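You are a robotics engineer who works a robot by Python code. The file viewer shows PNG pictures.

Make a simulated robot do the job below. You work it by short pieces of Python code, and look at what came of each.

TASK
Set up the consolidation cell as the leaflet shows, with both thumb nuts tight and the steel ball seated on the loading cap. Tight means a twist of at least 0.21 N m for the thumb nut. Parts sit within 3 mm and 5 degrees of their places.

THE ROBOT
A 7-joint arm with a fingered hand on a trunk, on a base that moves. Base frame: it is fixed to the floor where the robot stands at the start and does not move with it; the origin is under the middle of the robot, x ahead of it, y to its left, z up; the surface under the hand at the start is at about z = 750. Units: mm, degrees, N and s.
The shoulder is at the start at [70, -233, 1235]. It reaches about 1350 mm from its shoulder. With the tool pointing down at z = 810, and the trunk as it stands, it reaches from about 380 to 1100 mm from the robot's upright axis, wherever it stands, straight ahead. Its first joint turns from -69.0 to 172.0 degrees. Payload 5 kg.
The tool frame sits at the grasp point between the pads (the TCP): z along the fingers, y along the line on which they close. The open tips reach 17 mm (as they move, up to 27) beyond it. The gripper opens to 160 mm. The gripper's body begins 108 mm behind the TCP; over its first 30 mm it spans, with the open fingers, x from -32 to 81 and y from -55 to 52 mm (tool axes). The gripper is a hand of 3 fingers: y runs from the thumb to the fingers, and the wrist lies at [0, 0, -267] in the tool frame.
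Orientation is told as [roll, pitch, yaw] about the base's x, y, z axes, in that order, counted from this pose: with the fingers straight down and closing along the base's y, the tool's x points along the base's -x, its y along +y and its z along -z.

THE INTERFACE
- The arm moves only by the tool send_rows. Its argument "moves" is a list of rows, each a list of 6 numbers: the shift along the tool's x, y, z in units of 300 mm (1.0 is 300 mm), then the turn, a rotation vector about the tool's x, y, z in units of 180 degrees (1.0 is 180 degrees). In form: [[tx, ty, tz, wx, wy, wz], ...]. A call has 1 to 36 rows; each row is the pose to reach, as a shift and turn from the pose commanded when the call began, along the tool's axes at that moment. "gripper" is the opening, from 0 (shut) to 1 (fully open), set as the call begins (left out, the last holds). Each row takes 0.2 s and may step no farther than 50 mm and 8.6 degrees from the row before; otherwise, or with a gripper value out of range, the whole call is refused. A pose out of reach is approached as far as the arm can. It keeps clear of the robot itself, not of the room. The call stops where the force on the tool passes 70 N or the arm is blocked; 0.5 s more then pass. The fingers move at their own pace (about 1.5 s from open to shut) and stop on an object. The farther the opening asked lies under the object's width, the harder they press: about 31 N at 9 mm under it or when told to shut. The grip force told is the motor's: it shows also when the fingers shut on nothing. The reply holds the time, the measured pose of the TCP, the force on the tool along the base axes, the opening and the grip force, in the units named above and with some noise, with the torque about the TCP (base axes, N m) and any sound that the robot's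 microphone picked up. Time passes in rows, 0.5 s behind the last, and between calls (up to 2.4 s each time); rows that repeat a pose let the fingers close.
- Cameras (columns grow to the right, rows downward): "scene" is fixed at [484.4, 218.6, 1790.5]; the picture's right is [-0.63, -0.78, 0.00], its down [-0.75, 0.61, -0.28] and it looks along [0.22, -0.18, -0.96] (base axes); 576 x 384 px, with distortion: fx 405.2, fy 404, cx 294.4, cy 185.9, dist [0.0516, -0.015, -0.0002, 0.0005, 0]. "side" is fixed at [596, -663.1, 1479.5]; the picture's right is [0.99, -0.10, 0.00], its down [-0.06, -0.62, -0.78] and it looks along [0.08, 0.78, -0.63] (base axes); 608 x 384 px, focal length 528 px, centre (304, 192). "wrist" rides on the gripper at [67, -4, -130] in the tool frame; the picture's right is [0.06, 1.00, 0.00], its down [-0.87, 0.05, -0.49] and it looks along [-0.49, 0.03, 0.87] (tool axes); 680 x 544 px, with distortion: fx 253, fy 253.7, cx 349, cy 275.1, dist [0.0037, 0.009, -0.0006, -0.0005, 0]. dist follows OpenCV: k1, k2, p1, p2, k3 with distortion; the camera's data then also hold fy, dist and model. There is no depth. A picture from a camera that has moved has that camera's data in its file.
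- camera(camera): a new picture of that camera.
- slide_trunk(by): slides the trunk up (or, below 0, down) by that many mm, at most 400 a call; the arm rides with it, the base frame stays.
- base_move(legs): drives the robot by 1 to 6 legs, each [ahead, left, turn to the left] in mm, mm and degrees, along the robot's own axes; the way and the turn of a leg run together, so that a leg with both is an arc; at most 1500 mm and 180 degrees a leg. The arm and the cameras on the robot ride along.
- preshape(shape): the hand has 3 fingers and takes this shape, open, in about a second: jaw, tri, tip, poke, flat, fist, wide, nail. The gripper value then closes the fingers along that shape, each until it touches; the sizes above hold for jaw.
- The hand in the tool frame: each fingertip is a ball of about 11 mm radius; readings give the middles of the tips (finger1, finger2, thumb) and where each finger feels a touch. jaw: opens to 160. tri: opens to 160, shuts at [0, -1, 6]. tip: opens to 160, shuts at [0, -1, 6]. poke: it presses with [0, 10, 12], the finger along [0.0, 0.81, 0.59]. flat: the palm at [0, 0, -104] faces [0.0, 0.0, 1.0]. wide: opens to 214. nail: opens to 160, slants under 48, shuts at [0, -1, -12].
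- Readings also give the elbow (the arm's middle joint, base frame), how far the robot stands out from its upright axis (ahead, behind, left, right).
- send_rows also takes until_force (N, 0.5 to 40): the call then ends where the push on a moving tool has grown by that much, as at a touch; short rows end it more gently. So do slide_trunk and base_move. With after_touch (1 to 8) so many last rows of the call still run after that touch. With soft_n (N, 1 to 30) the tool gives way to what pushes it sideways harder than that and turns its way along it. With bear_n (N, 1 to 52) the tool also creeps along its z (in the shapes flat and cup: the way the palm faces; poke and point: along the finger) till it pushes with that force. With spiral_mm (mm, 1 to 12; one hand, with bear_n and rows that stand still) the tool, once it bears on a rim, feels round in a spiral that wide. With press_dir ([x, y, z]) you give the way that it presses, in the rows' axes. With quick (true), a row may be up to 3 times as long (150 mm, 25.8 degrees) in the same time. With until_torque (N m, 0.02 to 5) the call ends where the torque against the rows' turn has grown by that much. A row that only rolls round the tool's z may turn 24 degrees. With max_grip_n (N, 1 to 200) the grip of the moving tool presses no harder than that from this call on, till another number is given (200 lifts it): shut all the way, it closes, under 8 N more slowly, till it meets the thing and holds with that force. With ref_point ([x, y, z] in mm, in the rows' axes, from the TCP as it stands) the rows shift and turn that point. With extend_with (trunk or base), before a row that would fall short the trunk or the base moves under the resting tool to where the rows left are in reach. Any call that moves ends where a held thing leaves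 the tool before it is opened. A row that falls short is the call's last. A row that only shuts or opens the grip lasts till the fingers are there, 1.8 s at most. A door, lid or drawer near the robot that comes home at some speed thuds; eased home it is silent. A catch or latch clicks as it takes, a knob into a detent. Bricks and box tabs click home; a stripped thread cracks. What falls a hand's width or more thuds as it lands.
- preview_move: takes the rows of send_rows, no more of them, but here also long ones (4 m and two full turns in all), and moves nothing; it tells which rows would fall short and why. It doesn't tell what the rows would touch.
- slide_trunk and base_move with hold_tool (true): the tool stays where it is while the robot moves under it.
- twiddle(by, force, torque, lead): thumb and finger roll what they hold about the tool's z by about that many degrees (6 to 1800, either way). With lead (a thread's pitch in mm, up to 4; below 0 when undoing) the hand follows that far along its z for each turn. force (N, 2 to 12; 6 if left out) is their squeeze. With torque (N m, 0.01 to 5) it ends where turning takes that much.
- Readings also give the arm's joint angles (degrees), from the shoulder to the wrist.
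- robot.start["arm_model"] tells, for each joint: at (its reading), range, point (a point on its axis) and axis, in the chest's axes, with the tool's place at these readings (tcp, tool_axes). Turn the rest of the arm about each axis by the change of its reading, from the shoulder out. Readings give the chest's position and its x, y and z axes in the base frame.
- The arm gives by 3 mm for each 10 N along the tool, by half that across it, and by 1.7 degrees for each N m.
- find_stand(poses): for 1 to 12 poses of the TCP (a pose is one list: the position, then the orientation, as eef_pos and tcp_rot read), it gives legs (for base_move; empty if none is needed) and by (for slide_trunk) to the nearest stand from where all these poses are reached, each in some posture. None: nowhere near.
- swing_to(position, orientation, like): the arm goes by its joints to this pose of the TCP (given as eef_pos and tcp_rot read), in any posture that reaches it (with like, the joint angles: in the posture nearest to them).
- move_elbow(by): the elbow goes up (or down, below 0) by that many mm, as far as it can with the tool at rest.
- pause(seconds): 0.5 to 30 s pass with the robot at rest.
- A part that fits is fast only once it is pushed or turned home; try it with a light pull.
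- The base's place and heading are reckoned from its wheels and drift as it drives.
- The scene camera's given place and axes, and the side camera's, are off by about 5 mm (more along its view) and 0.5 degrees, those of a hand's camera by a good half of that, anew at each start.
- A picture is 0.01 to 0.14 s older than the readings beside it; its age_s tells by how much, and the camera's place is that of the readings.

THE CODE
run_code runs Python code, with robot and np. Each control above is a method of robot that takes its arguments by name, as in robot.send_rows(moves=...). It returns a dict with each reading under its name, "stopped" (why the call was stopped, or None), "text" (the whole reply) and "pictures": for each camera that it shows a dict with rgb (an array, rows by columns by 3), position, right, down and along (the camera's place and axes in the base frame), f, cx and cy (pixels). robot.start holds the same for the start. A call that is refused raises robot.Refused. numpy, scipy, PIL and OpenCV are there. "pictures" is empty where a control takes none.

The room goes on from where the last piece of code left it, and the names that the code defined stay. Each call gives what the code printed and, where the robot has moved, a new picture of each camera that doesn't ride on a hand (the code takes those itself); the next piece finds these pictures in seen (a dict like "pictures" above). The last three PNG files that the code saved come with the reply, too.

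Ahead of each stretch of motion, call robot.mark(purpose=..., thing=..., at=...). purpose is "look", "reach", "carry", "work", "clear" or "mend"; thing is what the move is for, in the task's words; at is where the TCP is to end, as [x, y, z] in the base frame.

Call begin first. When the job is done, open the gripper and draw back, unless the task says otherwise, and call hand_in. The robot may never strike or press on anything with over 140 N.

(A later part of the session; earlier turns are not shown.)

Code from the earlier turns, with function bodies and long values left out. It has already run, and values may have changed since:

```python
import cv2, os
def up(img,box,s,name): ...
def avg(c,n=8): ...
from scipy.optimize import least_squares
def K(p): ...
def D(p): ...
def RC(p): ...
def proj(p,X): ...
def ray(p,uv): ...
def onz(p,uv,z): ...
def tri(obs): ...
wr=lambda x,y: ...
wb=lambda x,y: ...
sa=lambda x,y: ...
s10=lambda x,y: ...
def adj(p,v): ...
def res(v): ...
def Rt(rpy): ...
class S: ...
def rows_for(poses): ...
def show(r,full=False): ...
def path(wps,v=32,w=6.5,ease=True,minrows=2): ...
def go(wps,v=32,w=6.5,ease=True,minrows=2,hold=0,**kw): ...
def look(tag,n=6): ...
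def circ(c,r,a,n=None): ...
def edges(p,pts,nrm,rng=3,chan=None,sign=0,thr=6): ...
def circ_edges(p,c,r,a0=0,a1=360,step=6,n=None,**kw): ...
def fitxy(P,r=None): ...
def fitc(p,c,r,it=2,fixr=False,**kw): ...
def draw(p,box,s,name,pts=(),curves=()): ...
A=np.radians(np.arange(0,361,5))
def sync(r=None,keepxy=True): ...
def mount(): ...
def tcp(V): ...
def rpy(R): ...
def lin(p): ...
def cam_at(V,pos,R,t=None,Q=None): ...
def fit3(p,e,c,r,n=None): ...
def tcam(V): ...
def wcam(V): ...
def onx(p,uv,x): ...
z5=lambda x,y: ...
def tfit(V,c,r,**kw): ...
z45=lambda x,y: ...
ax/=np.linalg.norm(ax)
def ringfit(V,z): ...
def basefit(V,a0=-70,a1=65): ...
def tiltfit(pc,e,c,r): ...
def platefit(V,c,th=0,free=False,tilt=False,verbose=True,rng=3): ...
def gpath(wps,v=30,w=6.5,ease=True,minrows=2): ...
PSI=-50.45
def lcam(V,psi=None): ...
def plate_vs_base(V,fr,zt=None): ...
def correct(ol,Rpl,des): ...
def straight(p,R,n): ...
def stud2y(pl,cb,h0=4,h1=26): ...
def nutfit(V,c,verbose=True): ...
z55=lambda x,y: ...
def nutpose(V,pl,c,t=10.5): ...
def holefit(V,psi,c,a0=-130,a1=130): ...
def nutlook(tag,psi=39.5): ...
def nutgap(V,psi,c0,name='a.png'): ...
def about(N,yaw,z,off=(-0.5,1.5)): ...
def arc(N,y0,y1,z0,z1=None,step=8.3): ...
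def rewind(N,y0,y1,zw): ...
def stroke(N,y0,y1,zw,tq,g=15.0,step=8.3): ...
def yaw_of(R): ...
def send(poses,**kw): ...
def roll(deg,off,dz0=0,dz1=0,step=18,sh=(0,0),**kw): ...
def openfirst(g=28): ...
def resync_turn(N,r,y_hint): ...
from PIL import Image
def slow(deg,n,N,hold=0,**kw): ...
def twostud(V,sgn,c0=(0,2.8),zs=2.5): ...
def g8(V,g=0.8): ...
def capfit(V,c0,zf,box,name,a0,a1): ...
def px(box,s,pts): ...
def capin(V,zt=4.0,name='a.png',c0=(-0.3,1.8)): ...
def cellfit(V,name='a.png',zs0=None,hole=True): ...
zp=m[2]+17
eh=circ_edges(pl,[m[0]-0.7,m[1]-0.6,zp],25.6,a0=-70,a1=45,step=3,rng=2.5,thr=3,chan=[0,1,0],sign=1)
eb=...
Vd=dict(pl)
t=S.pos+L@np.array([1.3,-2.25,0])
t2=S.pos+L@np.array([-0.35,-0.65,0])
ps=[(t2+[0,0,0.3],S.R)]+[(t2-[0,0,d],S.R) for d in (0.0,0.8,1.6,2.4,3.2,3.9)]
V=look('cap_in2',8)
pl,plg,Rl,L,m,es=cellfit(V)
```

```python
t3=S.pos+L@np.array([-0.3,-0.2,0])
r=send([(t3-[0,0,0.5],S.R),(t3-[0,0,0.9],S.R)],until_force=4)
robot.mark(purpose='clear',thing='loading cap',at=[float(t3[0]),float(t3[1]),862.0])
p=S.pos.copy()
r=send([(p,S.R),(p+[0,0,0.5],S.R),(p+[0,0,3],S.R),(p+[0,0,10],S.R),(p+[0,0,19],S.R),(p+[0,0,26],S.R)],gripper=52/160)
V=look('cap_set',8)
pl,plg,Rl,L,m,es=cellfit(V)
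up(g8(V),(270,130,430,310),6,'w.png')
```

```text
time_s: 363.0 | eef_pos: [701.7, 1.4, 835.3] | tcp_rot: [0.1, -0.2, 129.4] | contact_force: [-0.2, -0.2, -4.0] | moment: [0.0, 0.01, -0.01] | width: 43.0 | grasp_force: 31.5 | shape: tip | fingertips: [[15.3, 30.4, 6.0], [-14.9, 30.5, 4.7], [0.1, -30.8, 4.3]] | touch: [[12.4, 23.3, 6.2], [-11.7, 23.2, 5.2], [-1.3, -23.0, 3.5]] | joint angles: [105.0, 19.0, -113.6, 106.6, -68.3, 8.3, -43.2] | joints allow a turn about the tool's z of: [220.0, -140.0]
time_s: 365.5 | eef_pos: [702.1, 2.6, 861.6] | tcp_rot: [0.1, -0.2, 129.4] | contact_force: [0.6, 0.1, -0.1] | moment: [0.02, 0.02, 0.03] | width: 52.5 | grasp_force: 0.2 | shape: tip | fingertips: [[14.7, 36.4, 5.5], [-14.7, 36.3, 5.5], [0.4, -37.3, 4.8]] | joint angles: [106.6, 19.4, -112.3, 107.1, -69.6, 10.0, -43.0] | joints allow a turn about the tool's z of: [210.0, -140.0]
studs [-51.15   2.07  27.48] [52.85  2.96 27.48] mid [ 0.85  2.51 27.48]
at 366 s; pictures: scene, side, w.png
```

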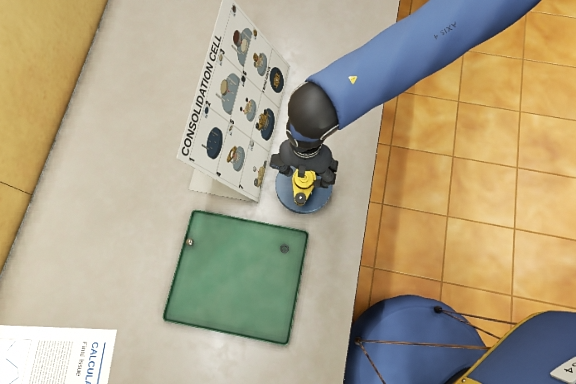

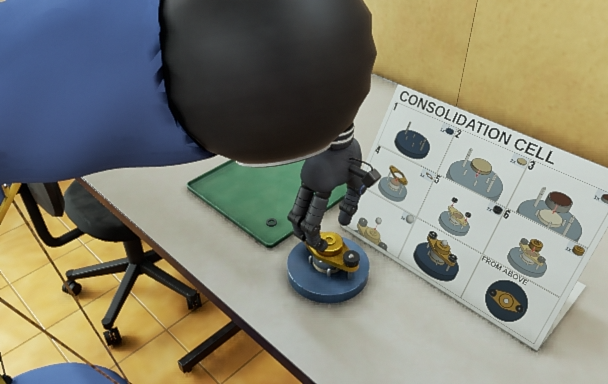

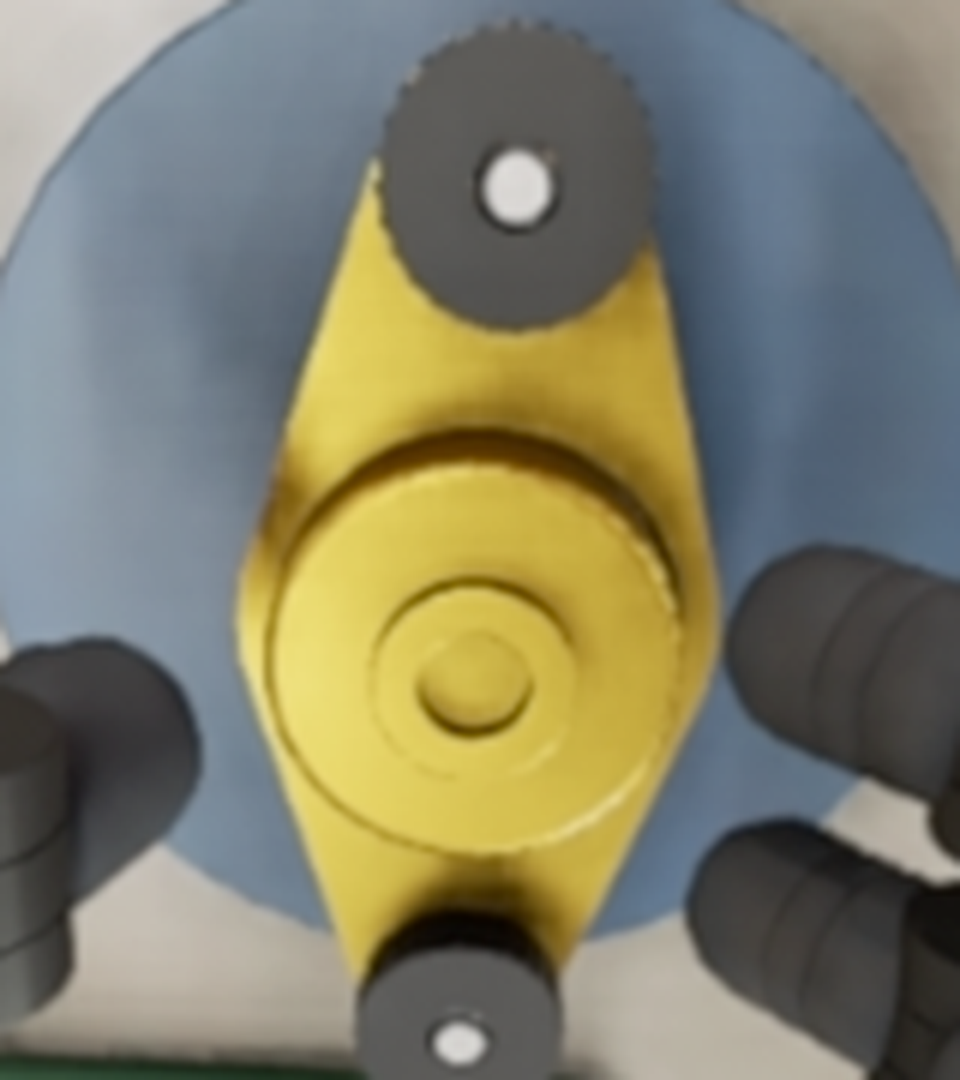

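```python
def capmeas(V,zguess,c0,name):
    pl,Rl,L=lcam(V,S.yaw); plg=dict(pl); plg['rgb']=V['rgb'].astype(float)
    e1=circ_edges(plg,[c0[0],c0[1],zguess-4.5],12.3,a0=-70,a1=70,step=5,rng=2.5,thr=4,chan=[1,1,0],sign=-1)
    e2=circ_edges(plg,[c0[0],c0[1],zguess-4.5],6.8,a0=110,a1=250,step=8,rng=2.5,thr=4,chan=[1,1,0],sign=1)
    e3=circ_edges(plg,[c0[0],c0[1],zguess],24.8,a0=-45,a1=35,step=3,rng=2.5,thr=5,chan=[1,1,0],sign=-1)
    e4=circ_edges(plg,[c0[0],c0[1],zguess],24.5,a0=165,a1=280,step=3,rng=2.5,thr=3,chan=[1,1,0],sign=-1)
    def f(w):
        return np.r_[np.linalg.norm(onz(pl,np.r_[e3,e4],w[2])[:,:2]-w[:2],axis=1)-24.7]
    s=least_squares(f,[c0[0],c0[1],zguess],loss='soft_l1',f_scale=.1); w=s.x
    r1=np.linalg.norm(onz(pl,e1,w[2]-4.5)[:,:2]-w[:2],axis=1); r2=np.linalg.norm(onz(pl,e2,w[2]-4.5)[:,:2]-w[:2],axis=1)
    print(w.round(2),np.std(s.fun).round(2),'boss r',np.median(r1).round(2),'socket r',np.median(r2).round(2))
    Vd=dict(pl); Vd['rgb']=g8(V); u=proj(pl,w[None])[0].astype(int)
    draw(Vd,(u[0]-50,u[1]-55,u[0]+50,u[1]+45),10,name,[e1,e2,e3,e4],[circ(w,24.7,A)])
    return w
w0=capmeas(S.views[-2],3.5,(-0.4,1.7),'a.png')
w1=capmeas(V,33,(0.5,2.2),'b.png')
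print('cap top under stud top: held',w0[2]-2.47,'set',w1[2]-m[2],'centre from mid',w1[:2]-m[:2])
sd=avg('side',8); up(g8(sd),(285,215,375,305),11,'c.png')
```

```text
[-0.18  2.66  2.87] 0.34 boss r 12.17 socket r 6.61
[-0.83  2.13 34.33] 0.27 boss r 11.94 socket r 6.91
cap top under stud top: held 0.4030403601736081 set 6.848570424722816 centre from mid [-1.67647267 -0.38048116]
at 366 s; pictures: a.png, b.png, c.png
```

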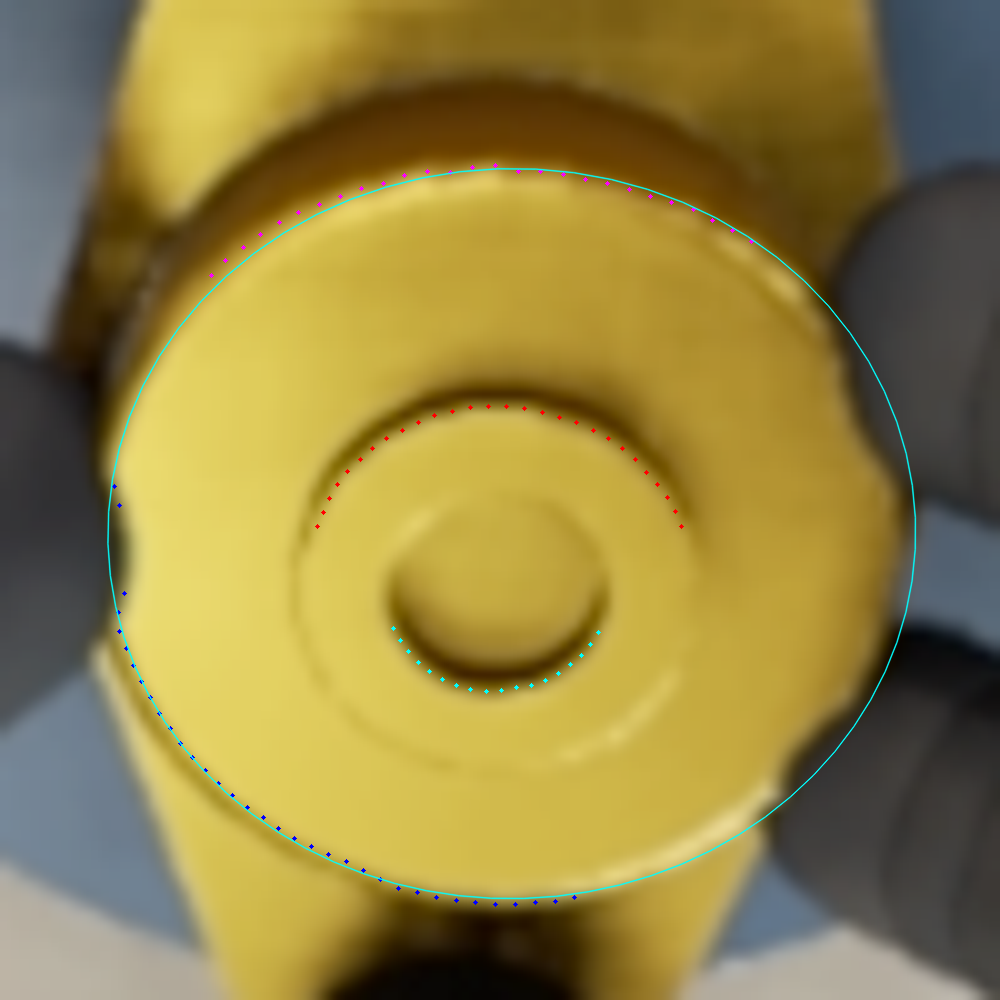

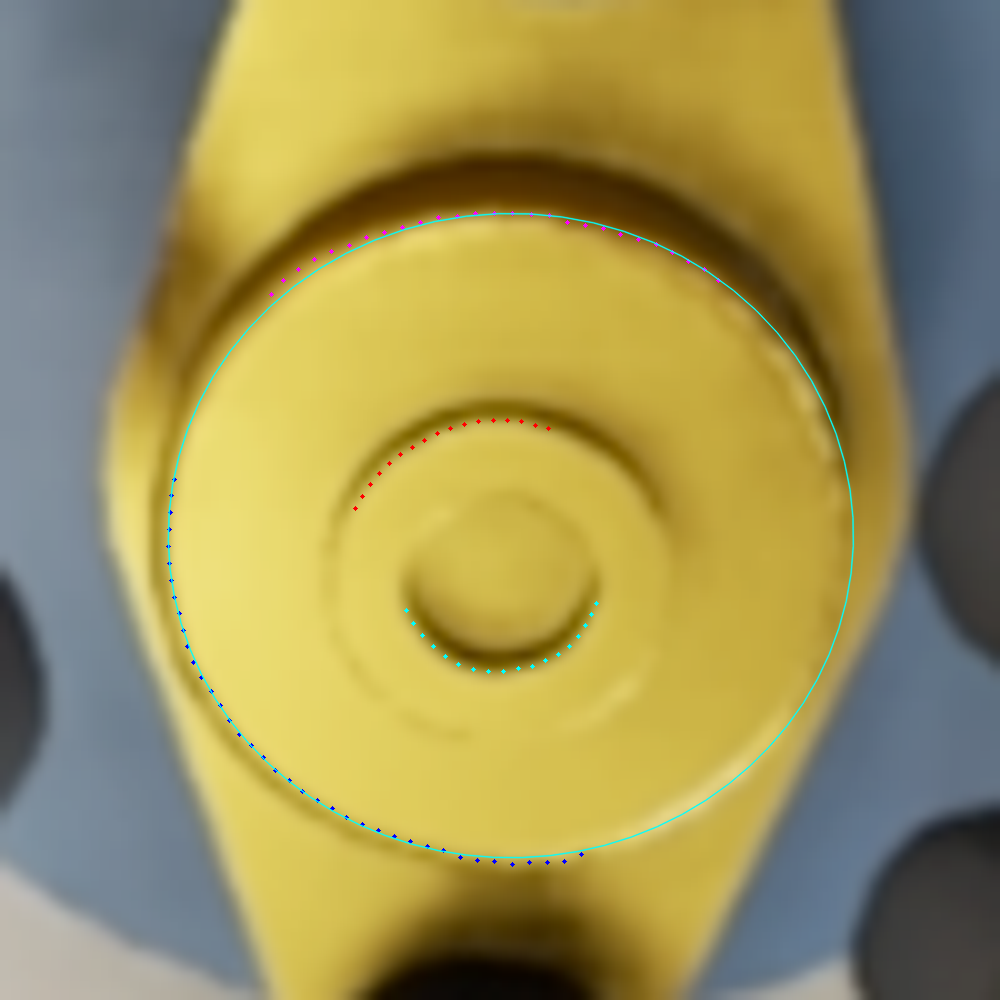

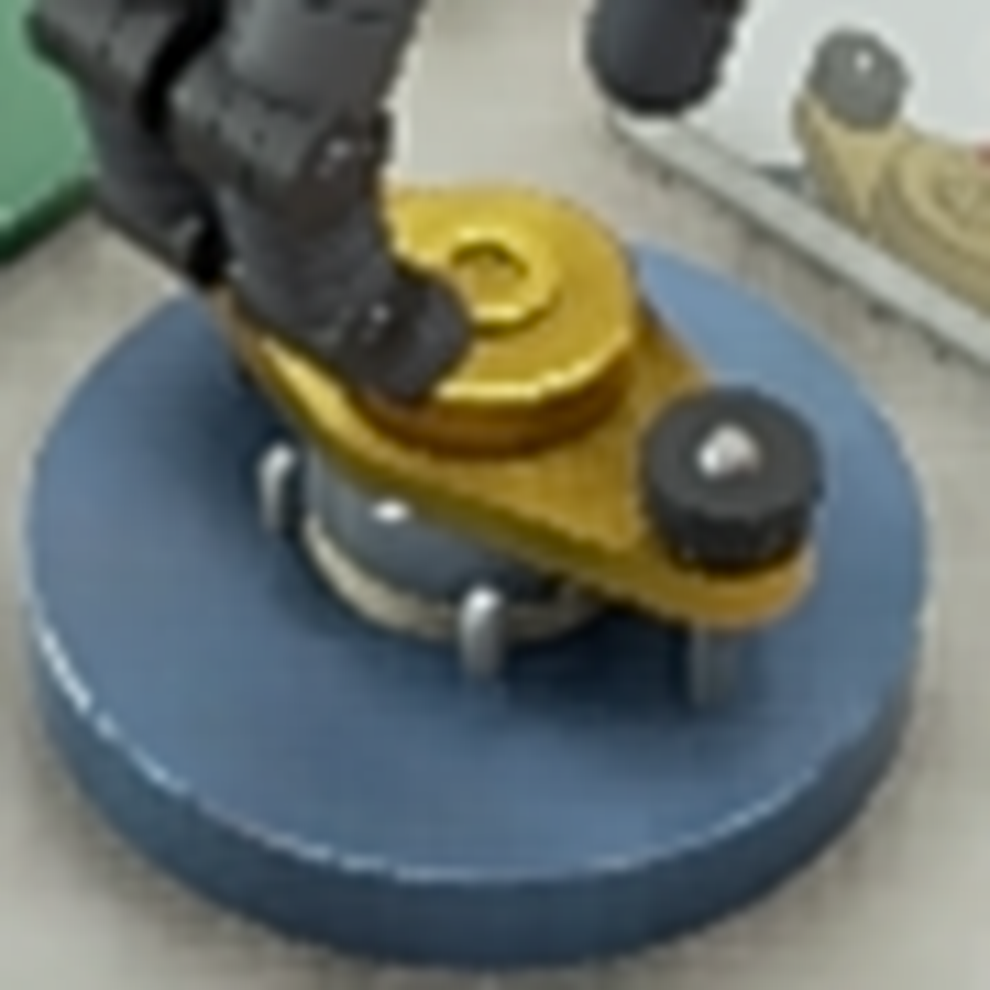

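```python
SOCK=S.pos+L@np.array([-0.1,1.9,0]); SOCK[2]=833; print('socket (S frame)',SOCK,S.pos,V['eef'])
seen_=set()
for r_ in S.log:
    k=(r_.get('shape'),round(r_.get('width',0)/2))
    if k in seen_: continue
    seen_.add(k); print(r_.get('time_s'),r_.get('shape'),r_.get('width'),r_.get('grasp_force'),r_.get('eef_pos'),r_.get('fingertips'),r_.get('touch'))
print(robot.start['text'][:1500])
```

```text
socket (S frame) [704.38929216   1.72992407 833.        ] [705.90905536   2.87461608 861.        ] [702.1   2.6 861.6]
0.9 tip 159.9 0.0 [681.5, 131.8, 1018.0] [[15.7, 90.0, 7.5], [-14.4, 89.8, 7.8], [0.2, -92.0, 5.1]] None
3.4 tip 73.6 0.1 [656.2, 186.8, 850.2] [[14.6, 46.8, 5.8], [-15.1, 47.1, 6.2], [-0.2, -48.8, 4.8]] None
4.8 tip 68.4 0.0 [656.3, 187.0, 773.1] [[14.6, 44.8, 6.0], [-15.1, 45.3, 6.3], [0.0, -46.1, 5.6]] None
8.2 tip 46.7 4.4 [656.5, 188.3, 772.9] [[14.9, 34.8, 6.5], [-15.1, 33.4, 6.4], [0.2, -33.8, 5.4]] [[12.6, 26.6, 9.7], [-11.4, 25.9, 9.7], [-0.1, -26.9, 9.7]]
9.5 tip 28.3 0.0 [656.2, 185.9, 783.0] [[15.7, 25.8, 6.9], [-14.8, 26.1, 6.6], [0.7, -25.2, 5.1]] None
11.4 tip 0.0 9.9 [655.5, 187.4, 809.0] [[15.2, 6.4, 6.9], [-15.4, 6.4, 5.8], [0.4, -6.1, 3.9]] None
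12.5 nail 150.3 0.0 [655.4, 187.4, 808.9] [[15.3, 89.5, 7.3], [-15.3, 87.5, 8.7], [0.2, -85.7, 7.4]] None
14.3 nail 72.7 1.3 [656.3, 186.8, 792.9] [[14.5, 41.6, -0.2], [-15.0, 42.0, 1.5], [-0.5, -51.9, 5.5]] None
14.9 nail 61.8 0.0 [656.3, 186.8, 792.9] [[14.7, 38.7, -2.9], [-15.2, 39.4, -1.9], [0.4, -42.1, 0.6]] None
16.2 nail 56.3 0.1 [654.6, 188.4, 772.7] [[16.2, 37.4, -5.6], [-14.8, 37.7, -5.0], [0.3, -40.2, -5.6]] None
20.8 nail 51.5 1.3 [655.6, 188.0, 757.8] [[15.2, 34.7, -9.2], [-15.3, 35.0, -8.8], [-0.2, -36.0, -10.3]] [[13.4, 29.0, 0.7], [-11.0, 27.4, -6.2], [-0.1, -26.4, -5.6]]
23.2 nail 50.2 5.6 [656.3, 189.0, 755.9] [[14.6, 35.7, -9.6], [-14.5, 35.1, -10.5], [0.2, -35.6, -12.3]] [[12.0, 28.9, -1.9], [-12.3, 27.8, -4.5], [0.5, -25.9, -8.0]]
24.6 nail 36.4 0.0 [656.3, 188.5, 762.8] [[14.5, 28.4, -12.0], [-14.0, 28.1, -11.9], [-0.1, -26.5, -13.0]] None
27.1 nail 0.0 7.7 [654.9, 187.2, 774.0] [[15.1, 5.9, -12.9], [-15.4, 5.3, -13.3], [-0.3, -8.2, -14.3]] None
34.1 nail 45.1 3.6 [656.5, 190.2, 762.5] [[15.1, 33.3, -11.1], [-14.4, 33.5, -11.2], [0.0, -34.3, -12.4]] [[10.1, 28.1, -0.7], [-9.9, 27.4, -0.9], [0.3, -25.8, -3.1]]
47.0 tip 149.4 0.1 [688.4, 25.9, 874.4] [[14.8, 88.8, 7.0], [-15.4, 86.8, 6.5], [-0.5, -89.6, 4.8]] None
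51.1 tip 72.0 0.0 [492.6, 253.1, 814.4] [[14.7, 46.3, 5.9], [-14.2, 46.5, 6.2], [-0.4, -48.3, 5.4]] None
52.5 tip 65.4 0.1 [492.7, 251.6, 774.8] [[14.5, 43.9, 6.3], [-14.9, 42.8, 5.7], [0.3, -45.5, 5.4]] None
54.0 tip 48.7 13.8 [492.8, 251.6, 775.0] [[14.8, 34.7, 5.6], [-15.3, 35.2, 6.3], [-0.4, -34.6, 4.2]] [[12.0, 28.2, 5.9], [-12.3, 27.7, 5.7], [1.5, -25.0, 3.5]]
64.3 tip 63.1 0.1 [689.9, 24.9, 880.5] [[15.3, 40.5, 5.9], [-14.5, 40.7, 5.8], [0.5, -42.3, 4.4]] None
65.2 nail 159.8 0.1 [689.9, 23.7, 881.6] [[14.9, 89.1, 7.3], [-15.6, 89.5, 7.0], [-0.4, -89.9, 6.3]] None
73.9 nail 54.8 11.8 [646.6, 315.1, 759.2] [[14.6, 36.3, -7.4], [-15.8, 37.1, -5.3], [0.2, -37.0, -8.2]] [[13.6, 27.6, -4.9], [-12.4, 29.3, -0.6], [-0.2, -29.5, -1.6]]
90.8 tip 157.8 0.1 [684.9, 29.7, 879.6] [[15.3, 87.3, 6.8], [-15.2, 87.4, 6.6], [-1.1, -88.8, 6.4]] None
93.3 tip 31.8 0.1 [571.4, 180.8, 801.0] [[15.5, 23.6, 6.0], [-15.0, 22.7, 6.1], [0.0, -29.1, 4.2]] None
94.5 tip 30.1 0.1 [570.8, 180.8, 775.6] [[14.8, 25.4, 7.0], [-15.3, 26.4, 7.6], [-1.1, -28.2, 5.6]] None
97.4 tip 20.4 15.3 [571.1, 178.3, 772.3] [[14.8, 17.5, 5.9], [-14.7, 19.8, 6.0], [-0.1, -19.4, 2.0]] [[9.8, 13.1, 4.7], [-10.0, 14.2, 5.0], [-2.5, -10.3, 4.1]]
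166.3 tip 24.9 0.1 [667.8, 40.7, 834.6] [[15.0, 22.7, 7.0], [-14.6, 23.0, 5.7], [0.1, -26.5, 6.2]] [None, None, [6.9, -29.1, 18.9]]
170.6 tip 21.7 21.7 [668.9, 41.6, 836.7] [[14.8, 18.1, 5.2], [-14.9, 18.6, 5.7], [-0.4, -19.9, 4.2]] [[9.3, 11.9, 4.9], [-9.3, 14.7, 5.0], [0.5, -11.0, 3.7]]
195.9 tip 17.6 8.3 [669.2, 41.8, 836.4] [[15.1, 17.6, 6.3], [-15.1, 19.7, 5.8], [-0.3, -21.3, 4.7]] [[8.8, 12.4, 4.9], [-11.4, 11.8, 5.8], [0.4, -10.6, 5.1]]
206.7 tip 26.6 0.0 [668.9, 39.8, 836.6] [[14.4, 23.6, 5.8], [-15.4, 24.5, 6.0], [-0.6, -25.8, 4.8]] None
244.3 tip 17.0 9.7 [579.9, 378.6, 789.4] [[15.1, 16.5, 5.4], [-15.4, 19.1, 7.0], [0.2, -19.6, 3.9]] [[11.2, 12.7, 4.9], [-9.2, 14.9, 5.9], [0.4, -9.5, 4.8]]
324.1 tip 36.4 0.1 [668.8, 41.7, 857.6] [[14.8, 27.4, 5.8], [-14.4, 29.1, 5.7], [-0.1, -29.5, 5.1]] None
348.2 tip 54.3 0.0 [655.2, 419.1, 809.2] [[15.3, 36.9, 6.3], [-15.0, 36.9, 6.2], [-0.2, -38.0, 5.4]] None
351.2 tip 43.1 31.1 [651.3, 418.4, 779.2] [[15.3, 30.4, 6.0], [-14.9, 30.5, 4.7], [-0.3, -31.9, 3.1]] [[11.9, 24.3, 6.6], [-11.2, 22.6, 5.2], [-1.8, -23.3, 3.7]]
352.4 tip 42.9 30.8 [650.8, 417.5, 801.4] [[15.3, 30.4, 6.0], [-14.9, 30.5, 4.7], [0.1, -30.8, 4.3]] [[12.4, 24.2, 6.5], [-11.2, 23.8, 4.8], [-0.7, -23.5, 4.0]]
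365.5 tip 52.5 0.2 [702.1, 2.6, 861.6] [[14.7, 36.4, 5.5], [-14.7, 36.3, 5.5], [0.4, -37.3, 4.8]] None
time_s: 0.0
eef_pos: [681.8, 131.9, 1018.0]
tcp_rot: [0.2, 0.1, -0.1]
contact_force: [1.0, -0.1, 0.7]
moment: [0.02, -0.01, 0.01]
width: 159.9
grasp_force: 0.1
shape: jaw
fingertips: [[15.7, 90.0, 7.5], [-14.4, 89.8, 7.8], [0.2, -92.0, 5.1]]
joint angles: [115.8, 8.4, -105.4, 101.5, -73.7, 22.5, 92.9]
elbow: [577.0, -283.0, 1472.7]
trunk travel left (down, up): [-625.0, 315.0]
robot x, y, heading: [1.6, -0.4, -0.0]
stands out: [733.0, 280.0, 280.0, 358.0]
chest position: [6.1, -1.8, 1234.5]
chest axes: [[1.0, 0.0, -0.0048], [0.0, 1.0, 0.0016], [0.0048, -0.0016, 1.0]]
at 366 s; pictures: none, as the robot has not moved
```

```python
ims=[]
idx=[i for i,v in enumerate(S.views) if v['tag'] in ('plate_hover','p1','A_above','cap_hover','stone_hover','s4')]
for i in idx:
    v=S.views[i]; pw=wcam(v); u=proj(pw,np.array([[768,315,763.]]))[0].astype(int); print(i,v['tag'],u,np.linalg.norm(pw['position']-[768,315,763]).round())
    im=Image.fromarray(g8(v)).crop((u[0]-35,u[1]-35,u[0]+35,u[1]+35)).resize((420,420),Image.BICUBIC); ims.append(np.array(im))
while len(ims)<6: ims.append(ims[-1]*0)
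Image.fromarray(np.vstack([np.hstack(ims[:3]),np.hstack(ims[3:6])])).save('a.png')
```

```text
1 stone_hover [505 274] 302.0
13 s4 [567 335] 242.0
24 plate_hover [252 331] 250.0
25 p1 [239 366] 224.0
66 A_above [124 326] 401.0
72 cap_hover [529   6] 212.0
at 366 s; pictures: a.png
```

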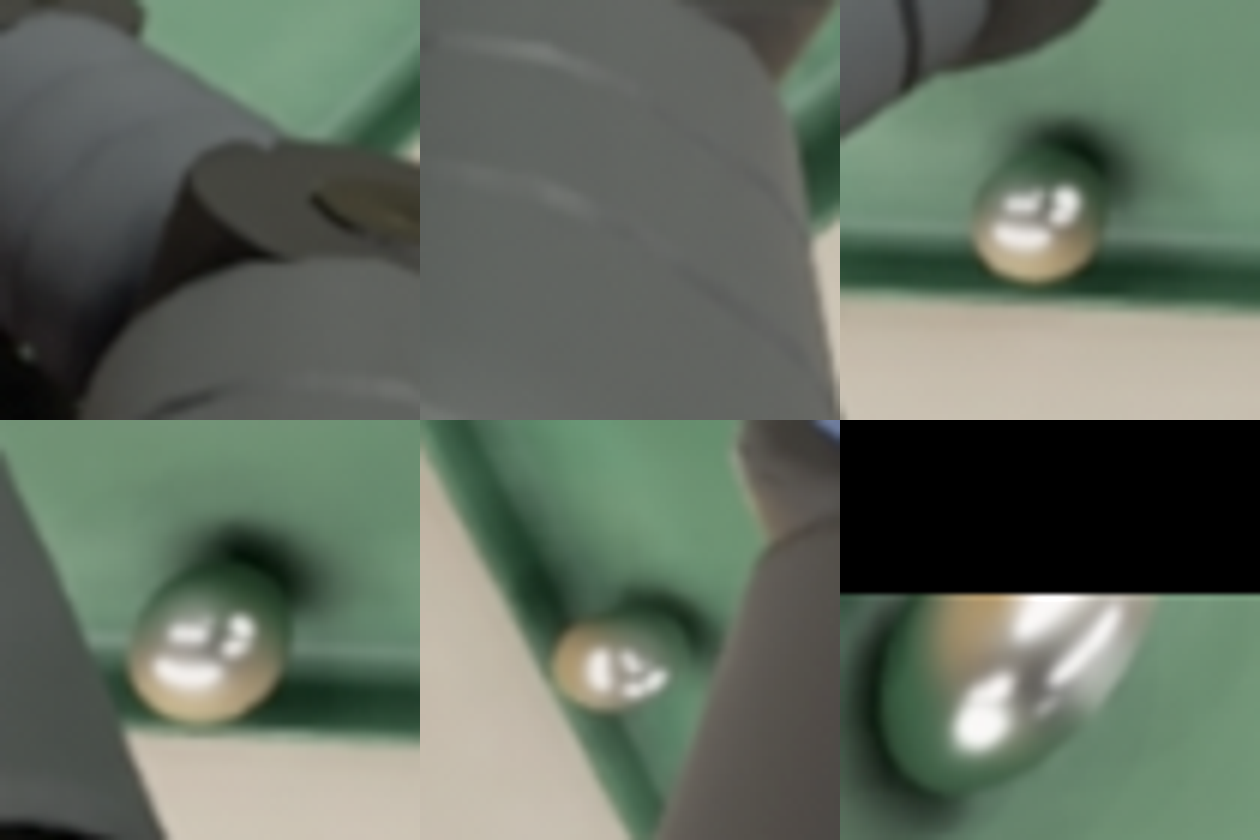

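```python
def rays(p,uv):
    P=onz(p,np.array(uv,float),p['position'][2]-100); d=P-p['position']; return d/np.linalg.norm(d,axis=1)[:,None]
def sph_outline(p,c,r,a):
    C=np.array(p['position']); d=np.array(c)-C; D=np.linalg.norm(d); d/=D
    u=np.cross(d,[0,0,1.]); u/=np.linalg.norm(u); v=np.cross(d,u)
    rr=r*np.sqrt(1-r*r/D/D); cc=C+d*(D-r*r/D)
    return cc+rr*(np.cos(a)[:,None]*u+np.sin(a)[:,None]*v)
def ballfit(p,c,r,zc,rng=4,it=3,name=None,V=None,fixr=False):
    c=np.array([c[0],c[1],zc],float); a=np.radians(np.arange(0,360,8))
    for k in range(it):
        q=proj(p,sph_outline(p,c,r,a)); cc=q.mean(0); n=q-cc; n/=np.linalg.norm(n,axis=1)[:,None]
        e,ok=edges(p,q,n,rng=rng if k==0 else 2,thr=7); e=e[ok]; d=rays(p,e)
        def f(w):
            w3=np.array([w[0],w[1],zc])-p['position']; return np.linalg.norm(np.cross(d,w3),axis=1)-(r if fixr else w[2])
        s=least_squares(f,[c[0],c[1],r],loss='cauchy',f_scale=.2); c[:2]=s.x[:2]; r=r if fixr else s.x[2]
    if name:
        u=proj(p,c[None])[0].astype(int); Vd=dict(p); Vd['rgb']=g8(V); draw(Vd,(u[0]-40,u[1]-40,u[0]+40,u[1]+40),10,name,[e],[sph_outline(p,c,r,A)])
    return c,r,np.median(np.abs(s.fun)),len(e)
nr=np.array([np.cos(np.radians(39.5)),np.sin(np.radians(39.5))])
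for i,nm in ((24,'a.png'),(25,'b.png'),(28,None),(29,None)):
    v=S.views[i]; pw=wcam(v); pw['rgb']=v['rgb'].astype(float)
    c,r_,s_,n_=ballfit(pw,(768,315),9.8,764.2,name=nm,V=v); print(i,c.round(1),round(r_,2),round(s_,2),n_,'n.c',(c[:2]@nr).round(1))
# rim profile: project pixels across the rim near the ball
v=S.views[24]; pw=wcam(v)
tdir=np.array([-nr[1],nr[0]])
base=np.array([768,315.])+tdir*30
crv=[np.array([[*(base+nr*(dd-base@nr)+tdir*tt),z] for tt in (-10,30)]) for dd,z in ((810.5,754.2),(811,764),(814,764),(811,768))]
u=proj(pw,np.array([[*base,760]]))[0].astype(int); Vd=dict(pw); Vd['rgb']=g8(v,.7)
draw(Vd,(u[0]-55,u[1]-25,u[0]+45,u[1]+35),11,'c.png',[],crv)
```

```text
24 [767.7 312.8 764.2] 9.5 0.1 36 n.c 791.3
25 [767.9 314.8 764.2] 9.51 0.12 41 n.c 792.8
28 [769.4 315.  764.2] 6.69 0.57 44 n.c 794.0
29 [767.7 318.  764.2] 9.57 0.15 35 n.c 794.7
at 366 s; pictures: a.png, b.png, c.png
```

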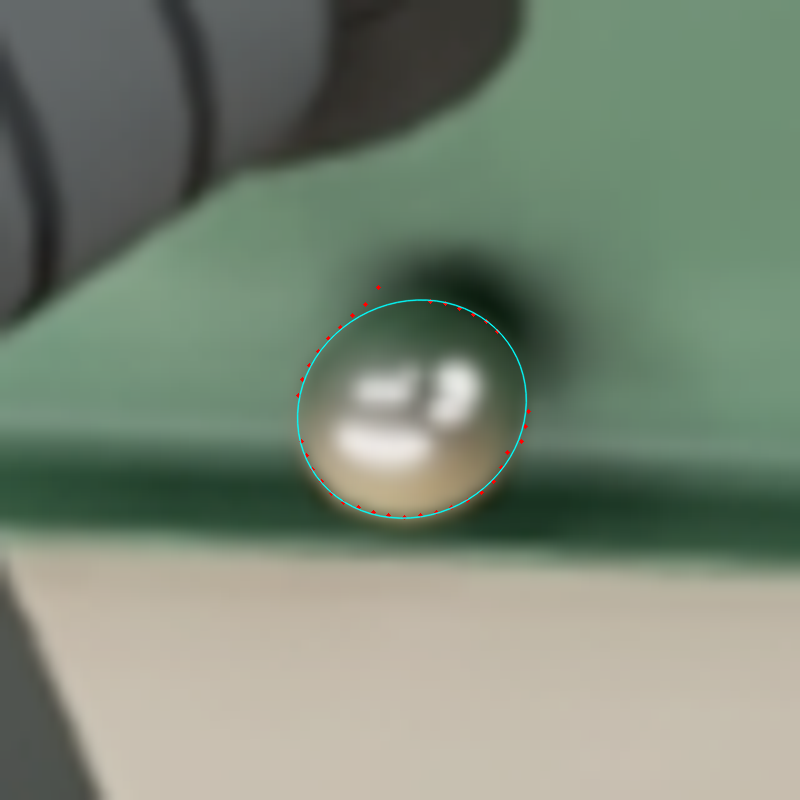

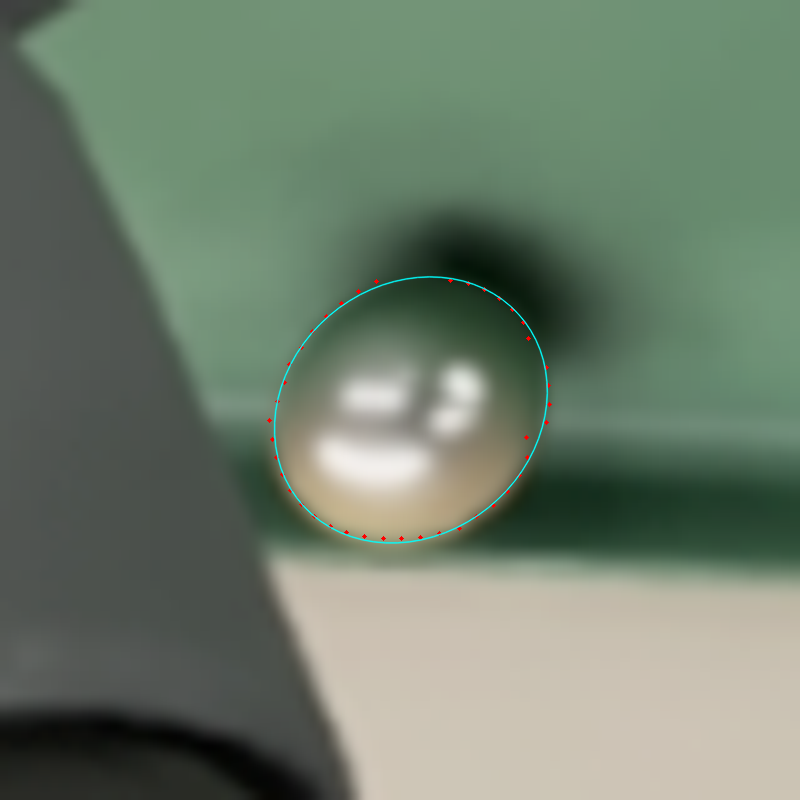

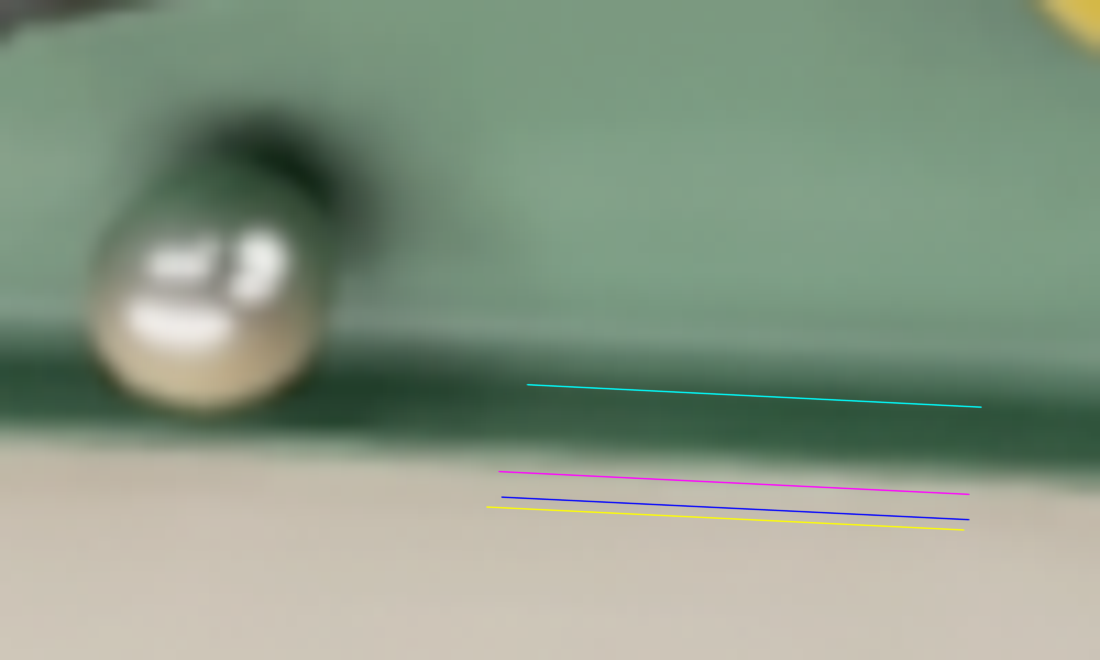

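```python
from scipy.ndimage import map_coordinates
def prof(i,t0,z,ns):
    v=S.views[i]; pw=wcam(v)
    P=np.array([[*(nr*n+tdir*(t0+dt)),z] for n in ns for dt in (-6,-3,0,3,6)])
    u=proj(pw,P); im=v['rgb'].astype(float)
    out=np.stack([map_coordinates(im[...,k],[u[:,1],u[:,0]],order=1) for k in range(3)],1).reshape(len(ns),5,3).mean(1)
    return out,pw['position'][:2]@nr,pw['position'][2]
ns=np.arange(795,830,0.25); tb=np.array([768,315.])@tdir
import matplotlib; matplotlib.use('Agg'); import matplotlib.pyplot as plt
fig,ax=plt.subplots(5,1,figsize=(10,11),sharex=True)
for a_,(i,t0) in zip(ax,((72,tb+50),(50,tb+140),(49,tb+140),(24,tb+50),(25,tb+50))):
    o,cn,cz=prof(i,t0,754.2,ns)
    for k,c_ in enumerate('rgb'): a_.plot(ns,o[:,k],c_)
    a_.set_title('%d cam n %.1f z %.1f'%(i,cn,cz)); a_.grid()
plt.tight_layout(); plt.savefig('a.png',dpi=90)
v=S.views[72]; pw=wcam(v); pw['rgb']=v['rgb'].astype(float)
c,r_,s_,n_=ballfit(pw,(768,315),9.5,763.7,rng=6,name='b.png',V=v,fixr=True); print(c,c[:2]@nr,s_,n_)
```

```text
Traceback (most recent call last):
  File "code106", line 9, in <module>
    import matplotlib; matplotlib.use('Agg'); import matplotlib.pyplot as plt
    ^^^^^^^^^^^^^^^^^
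ModuleNotFoundError: No module named 'matplotlib'
at 366 s; pictures: none, as the robot has not moved
```

```python
rows_=[]
for (i,t0) in ((72,tb+50),(50,tb+140),(49,tb+140),(24,tb+50),(25,tb+50)):
    o,cn,cz=prof(i,t0,754.2,ns); print(i,round(cn,1),round(cz,1))
    st_=np.repeat(np.repeat(np.clip(o*1.3,0,255)[None].astype(np.uint8),110,0),8,1).copy()
    cv2.polylines(st_,[np.c_[np.arange(len(ns))*8+4,110-o[:,1]*0.55].astype(np.int32)],False,(255,0,0),1)
    bar=np.full((25,st_.shape[1],3),255,np.uint8)
    for n in range(795,830):
        x=int((n-795)*32+4); cv2.line(bar,(x,0),(x,6),(0,0,0),1)
        if n%2==0: cv2.putText(bar,str(n),(x-14,20),0,0.45,(0,0,0),1)
    rows_+= [st_,bar]
Image.fromarray(np.vstack(rows_)).save('a.png')
v=S.views[72]; pw=wcam(v); pw['rgb']=v['rgb'].astype(float)
c,r_,s_,n_=ballfit(pw,(768,315),9.5,763.7,rng=6,name='b.png',V=v,fixr=True); print(c,c[:2]@nr,s_,n_)
```

```text
72 819.5 946.0
50 712.6 909.8
49 711.6 942.4
24 631.1 936.9
25 631.0 897.5
[770.45075692 314.52514641 763.7       ] 794.5613396872336 0.22020993909214148 13
at 366 s; pictures: a.png, b.png
```

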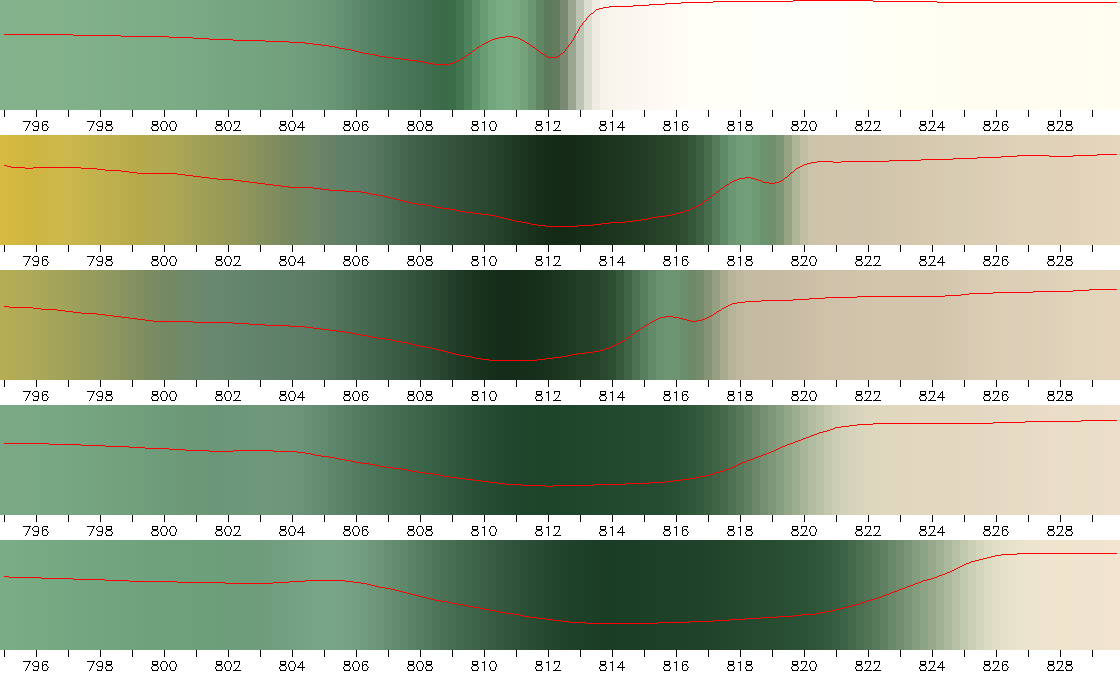

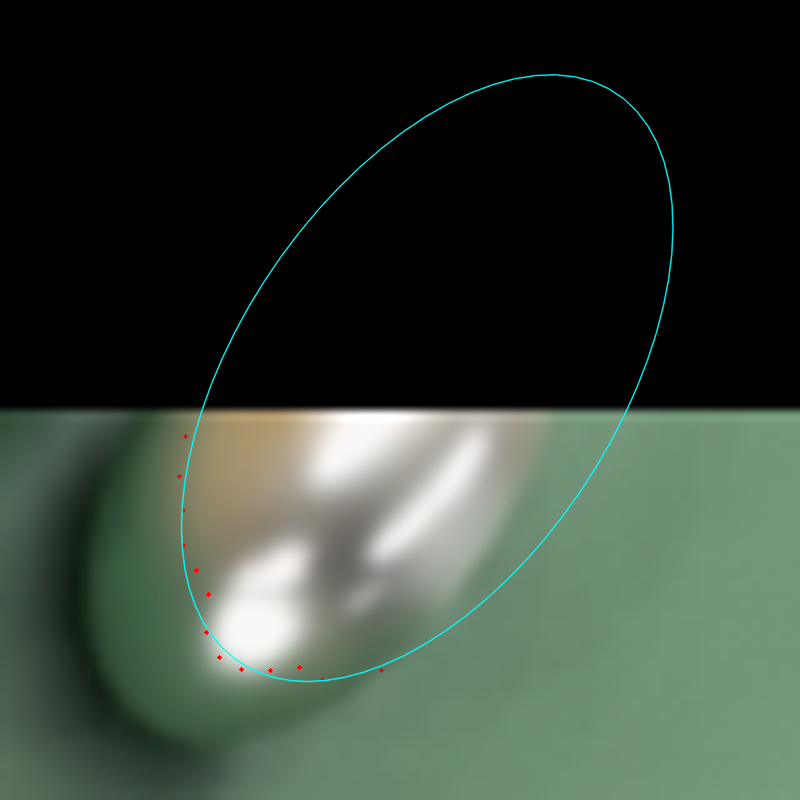

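```python
S.yaw=129.4; S.R=Rt([0,0,S.yaw]); S.pos=np.array([702.0,1.9,861.4])
SOCK=np.array([700.5,0.8,833.])
BALL=np.array([768.3,315.0,763.7]); OB=(-6.1,0.1)
pe,_=about(BALL,60,792,OB)
robot.mark(purpose='reach',thing='steel ball',at=[float(pe[0]),float(pe[1]),756.0])
show(robot.preshape(shape='nail'))
r=go([[700,40,878,124],[712,200,870,88],[pe[0]-8,pe[1]-15,828,64],[pe[0],pe[1],792,60]],v=32,w=7,gripper=26/160)
V=look('ball_hover',8)
Image.fromarray(g8(V)).resize((1360,1088),Image.LANCZOS).save('w.png')
```

```text
time_s: 366.4 | eef_pos: [702.0, 2.6, 861.3] | tcp_rot: [0.1, -0.2, 129.4] | contact_force: [-0.2, -0.2, 0.8] | moment: [-0.02, 0.04, 0.0] | width: 159.1 | grasp_force: 0.0 | shape: nail | fingertips: [[15.1, 88.3, 7.4], [-15.4, 88.3, 7.1], [0.5, -90.5, 5.4]] | joint angles: [106.5, 19.4, -112.4, 107.1, -69.6, 10.0, -43.0]
time_s: 370.4 | eef_pos: [765.5, 309.2, 790.3] | tcp_rot: [-0.1, 0.1, 60.2] | contact_force: [-1.0, -0.5, -0.7] | moment: [0.0, -0.02, 0.0] | width: 26.1 | grasp_force: 0.1 | shape: nail | fingertips: [[15.7, 22.9, -12.1], [-14.8, 22.6, -11.8], [-0.3, -25.2, -12.2]] | joint angles: [97.4, -13.2, -112.0, 67.6, -70.8, 15.3, 21.8] | joints allow a turn about the tool's z of: [150.0, -220.0]
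at 370 s; pictures: scene, side, w.png
```

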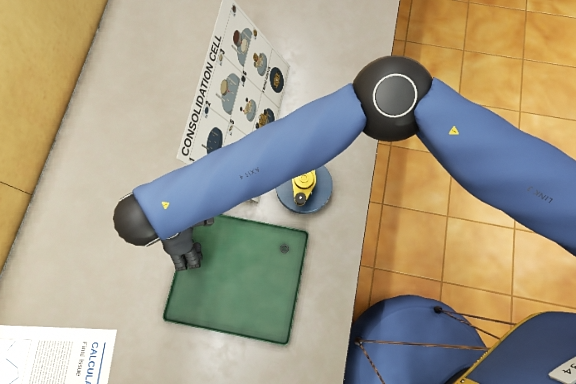

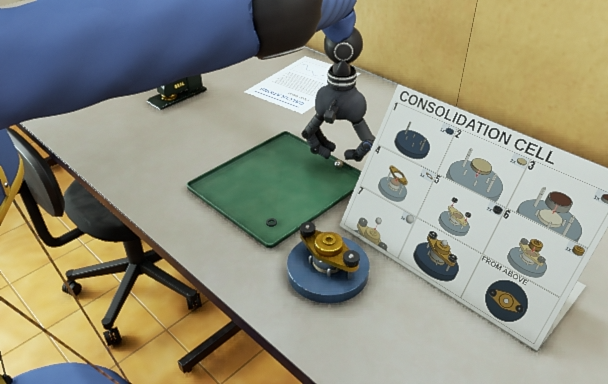

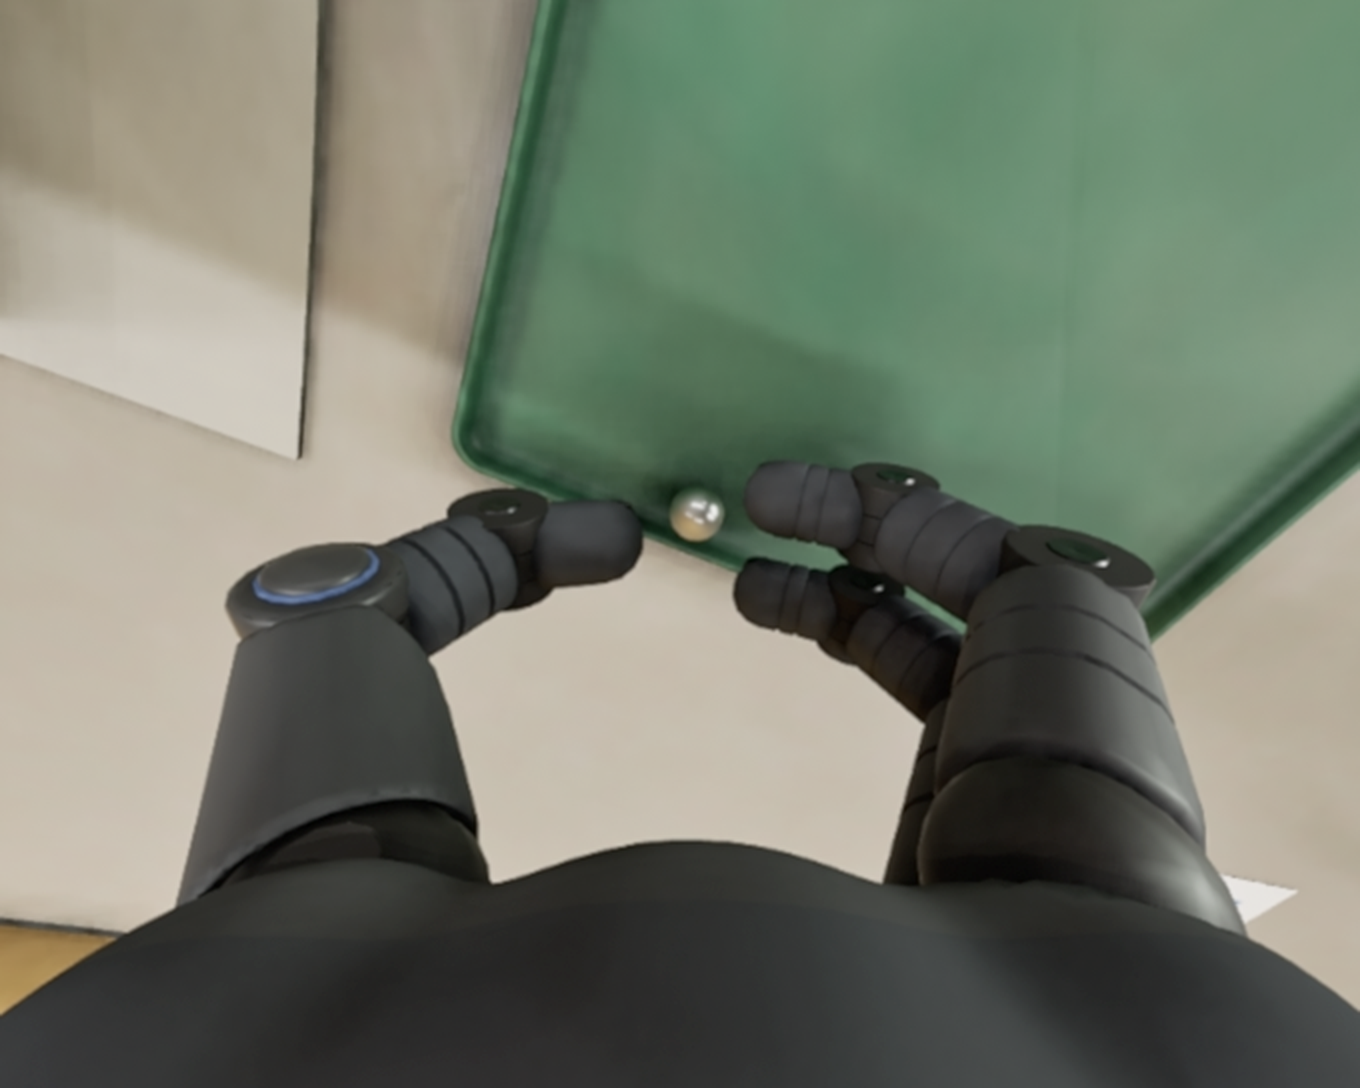

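```python
pl,Rl,L=lcam(V,S.yaw); plg=dict(pl); plg['rgb']=V['rgb'].astype(float)
ze=791.0
zc=ze-763.7
c,r_,s_,n_=ballfit(plg,(-7,0),9.5,zc,rng=5,name='b.png',V=V); print(c,r_,s_,n_)
# outer top edge of the rim
nl=(L.T@np.r_[nr,0])[:2]; tl=np.array([-nl[1],nl[0]]); print(nl)
zr=ze-763.5
P=np.array([[*(c[:2]+nl*19+tl*t_),zr] for t_ in np.r_[np.arange(-24,-8,2),np.arange(6,18,2),np.arange(60,85,3)]])
q=proj(pl,P); P2=P+np.r_[nl,0]; nq=proj(pl,P2)-q; nq/=np.linalg.norm(nq,axis=1)[:,None]
e,ok=edges(plg,q,nq,rng=5,chan=[1,0,0],sign=1,thr=10)
print(((onz(pl,e[ok],zr)[:,:2]-c[:2])@nl).round(1))
Vd=dict(pl); Vd['rgb']=g8(V,.6)
ft=np.array(S.last['fingertips'])
draw(Vd,(250,200,450,330),6,'a.png',[e[ok],proj(pl,ft)],[sph_outline(pl,f_,8.5,A) for f_ in ft])
```

```text
[-10.66038246   0.77758268  27.3       ] 8.57767423266663 0.3313627631727716 45
[-0.93667219 -0.35020738]
[15.4 15.4 15.4 15.3 15.2 15.2 15.3 15.2 15.2 15.2 15.2 15.2 15.5 15.4
 15.5 15.4]
at 370 s; pictures: b.png, a.png
```

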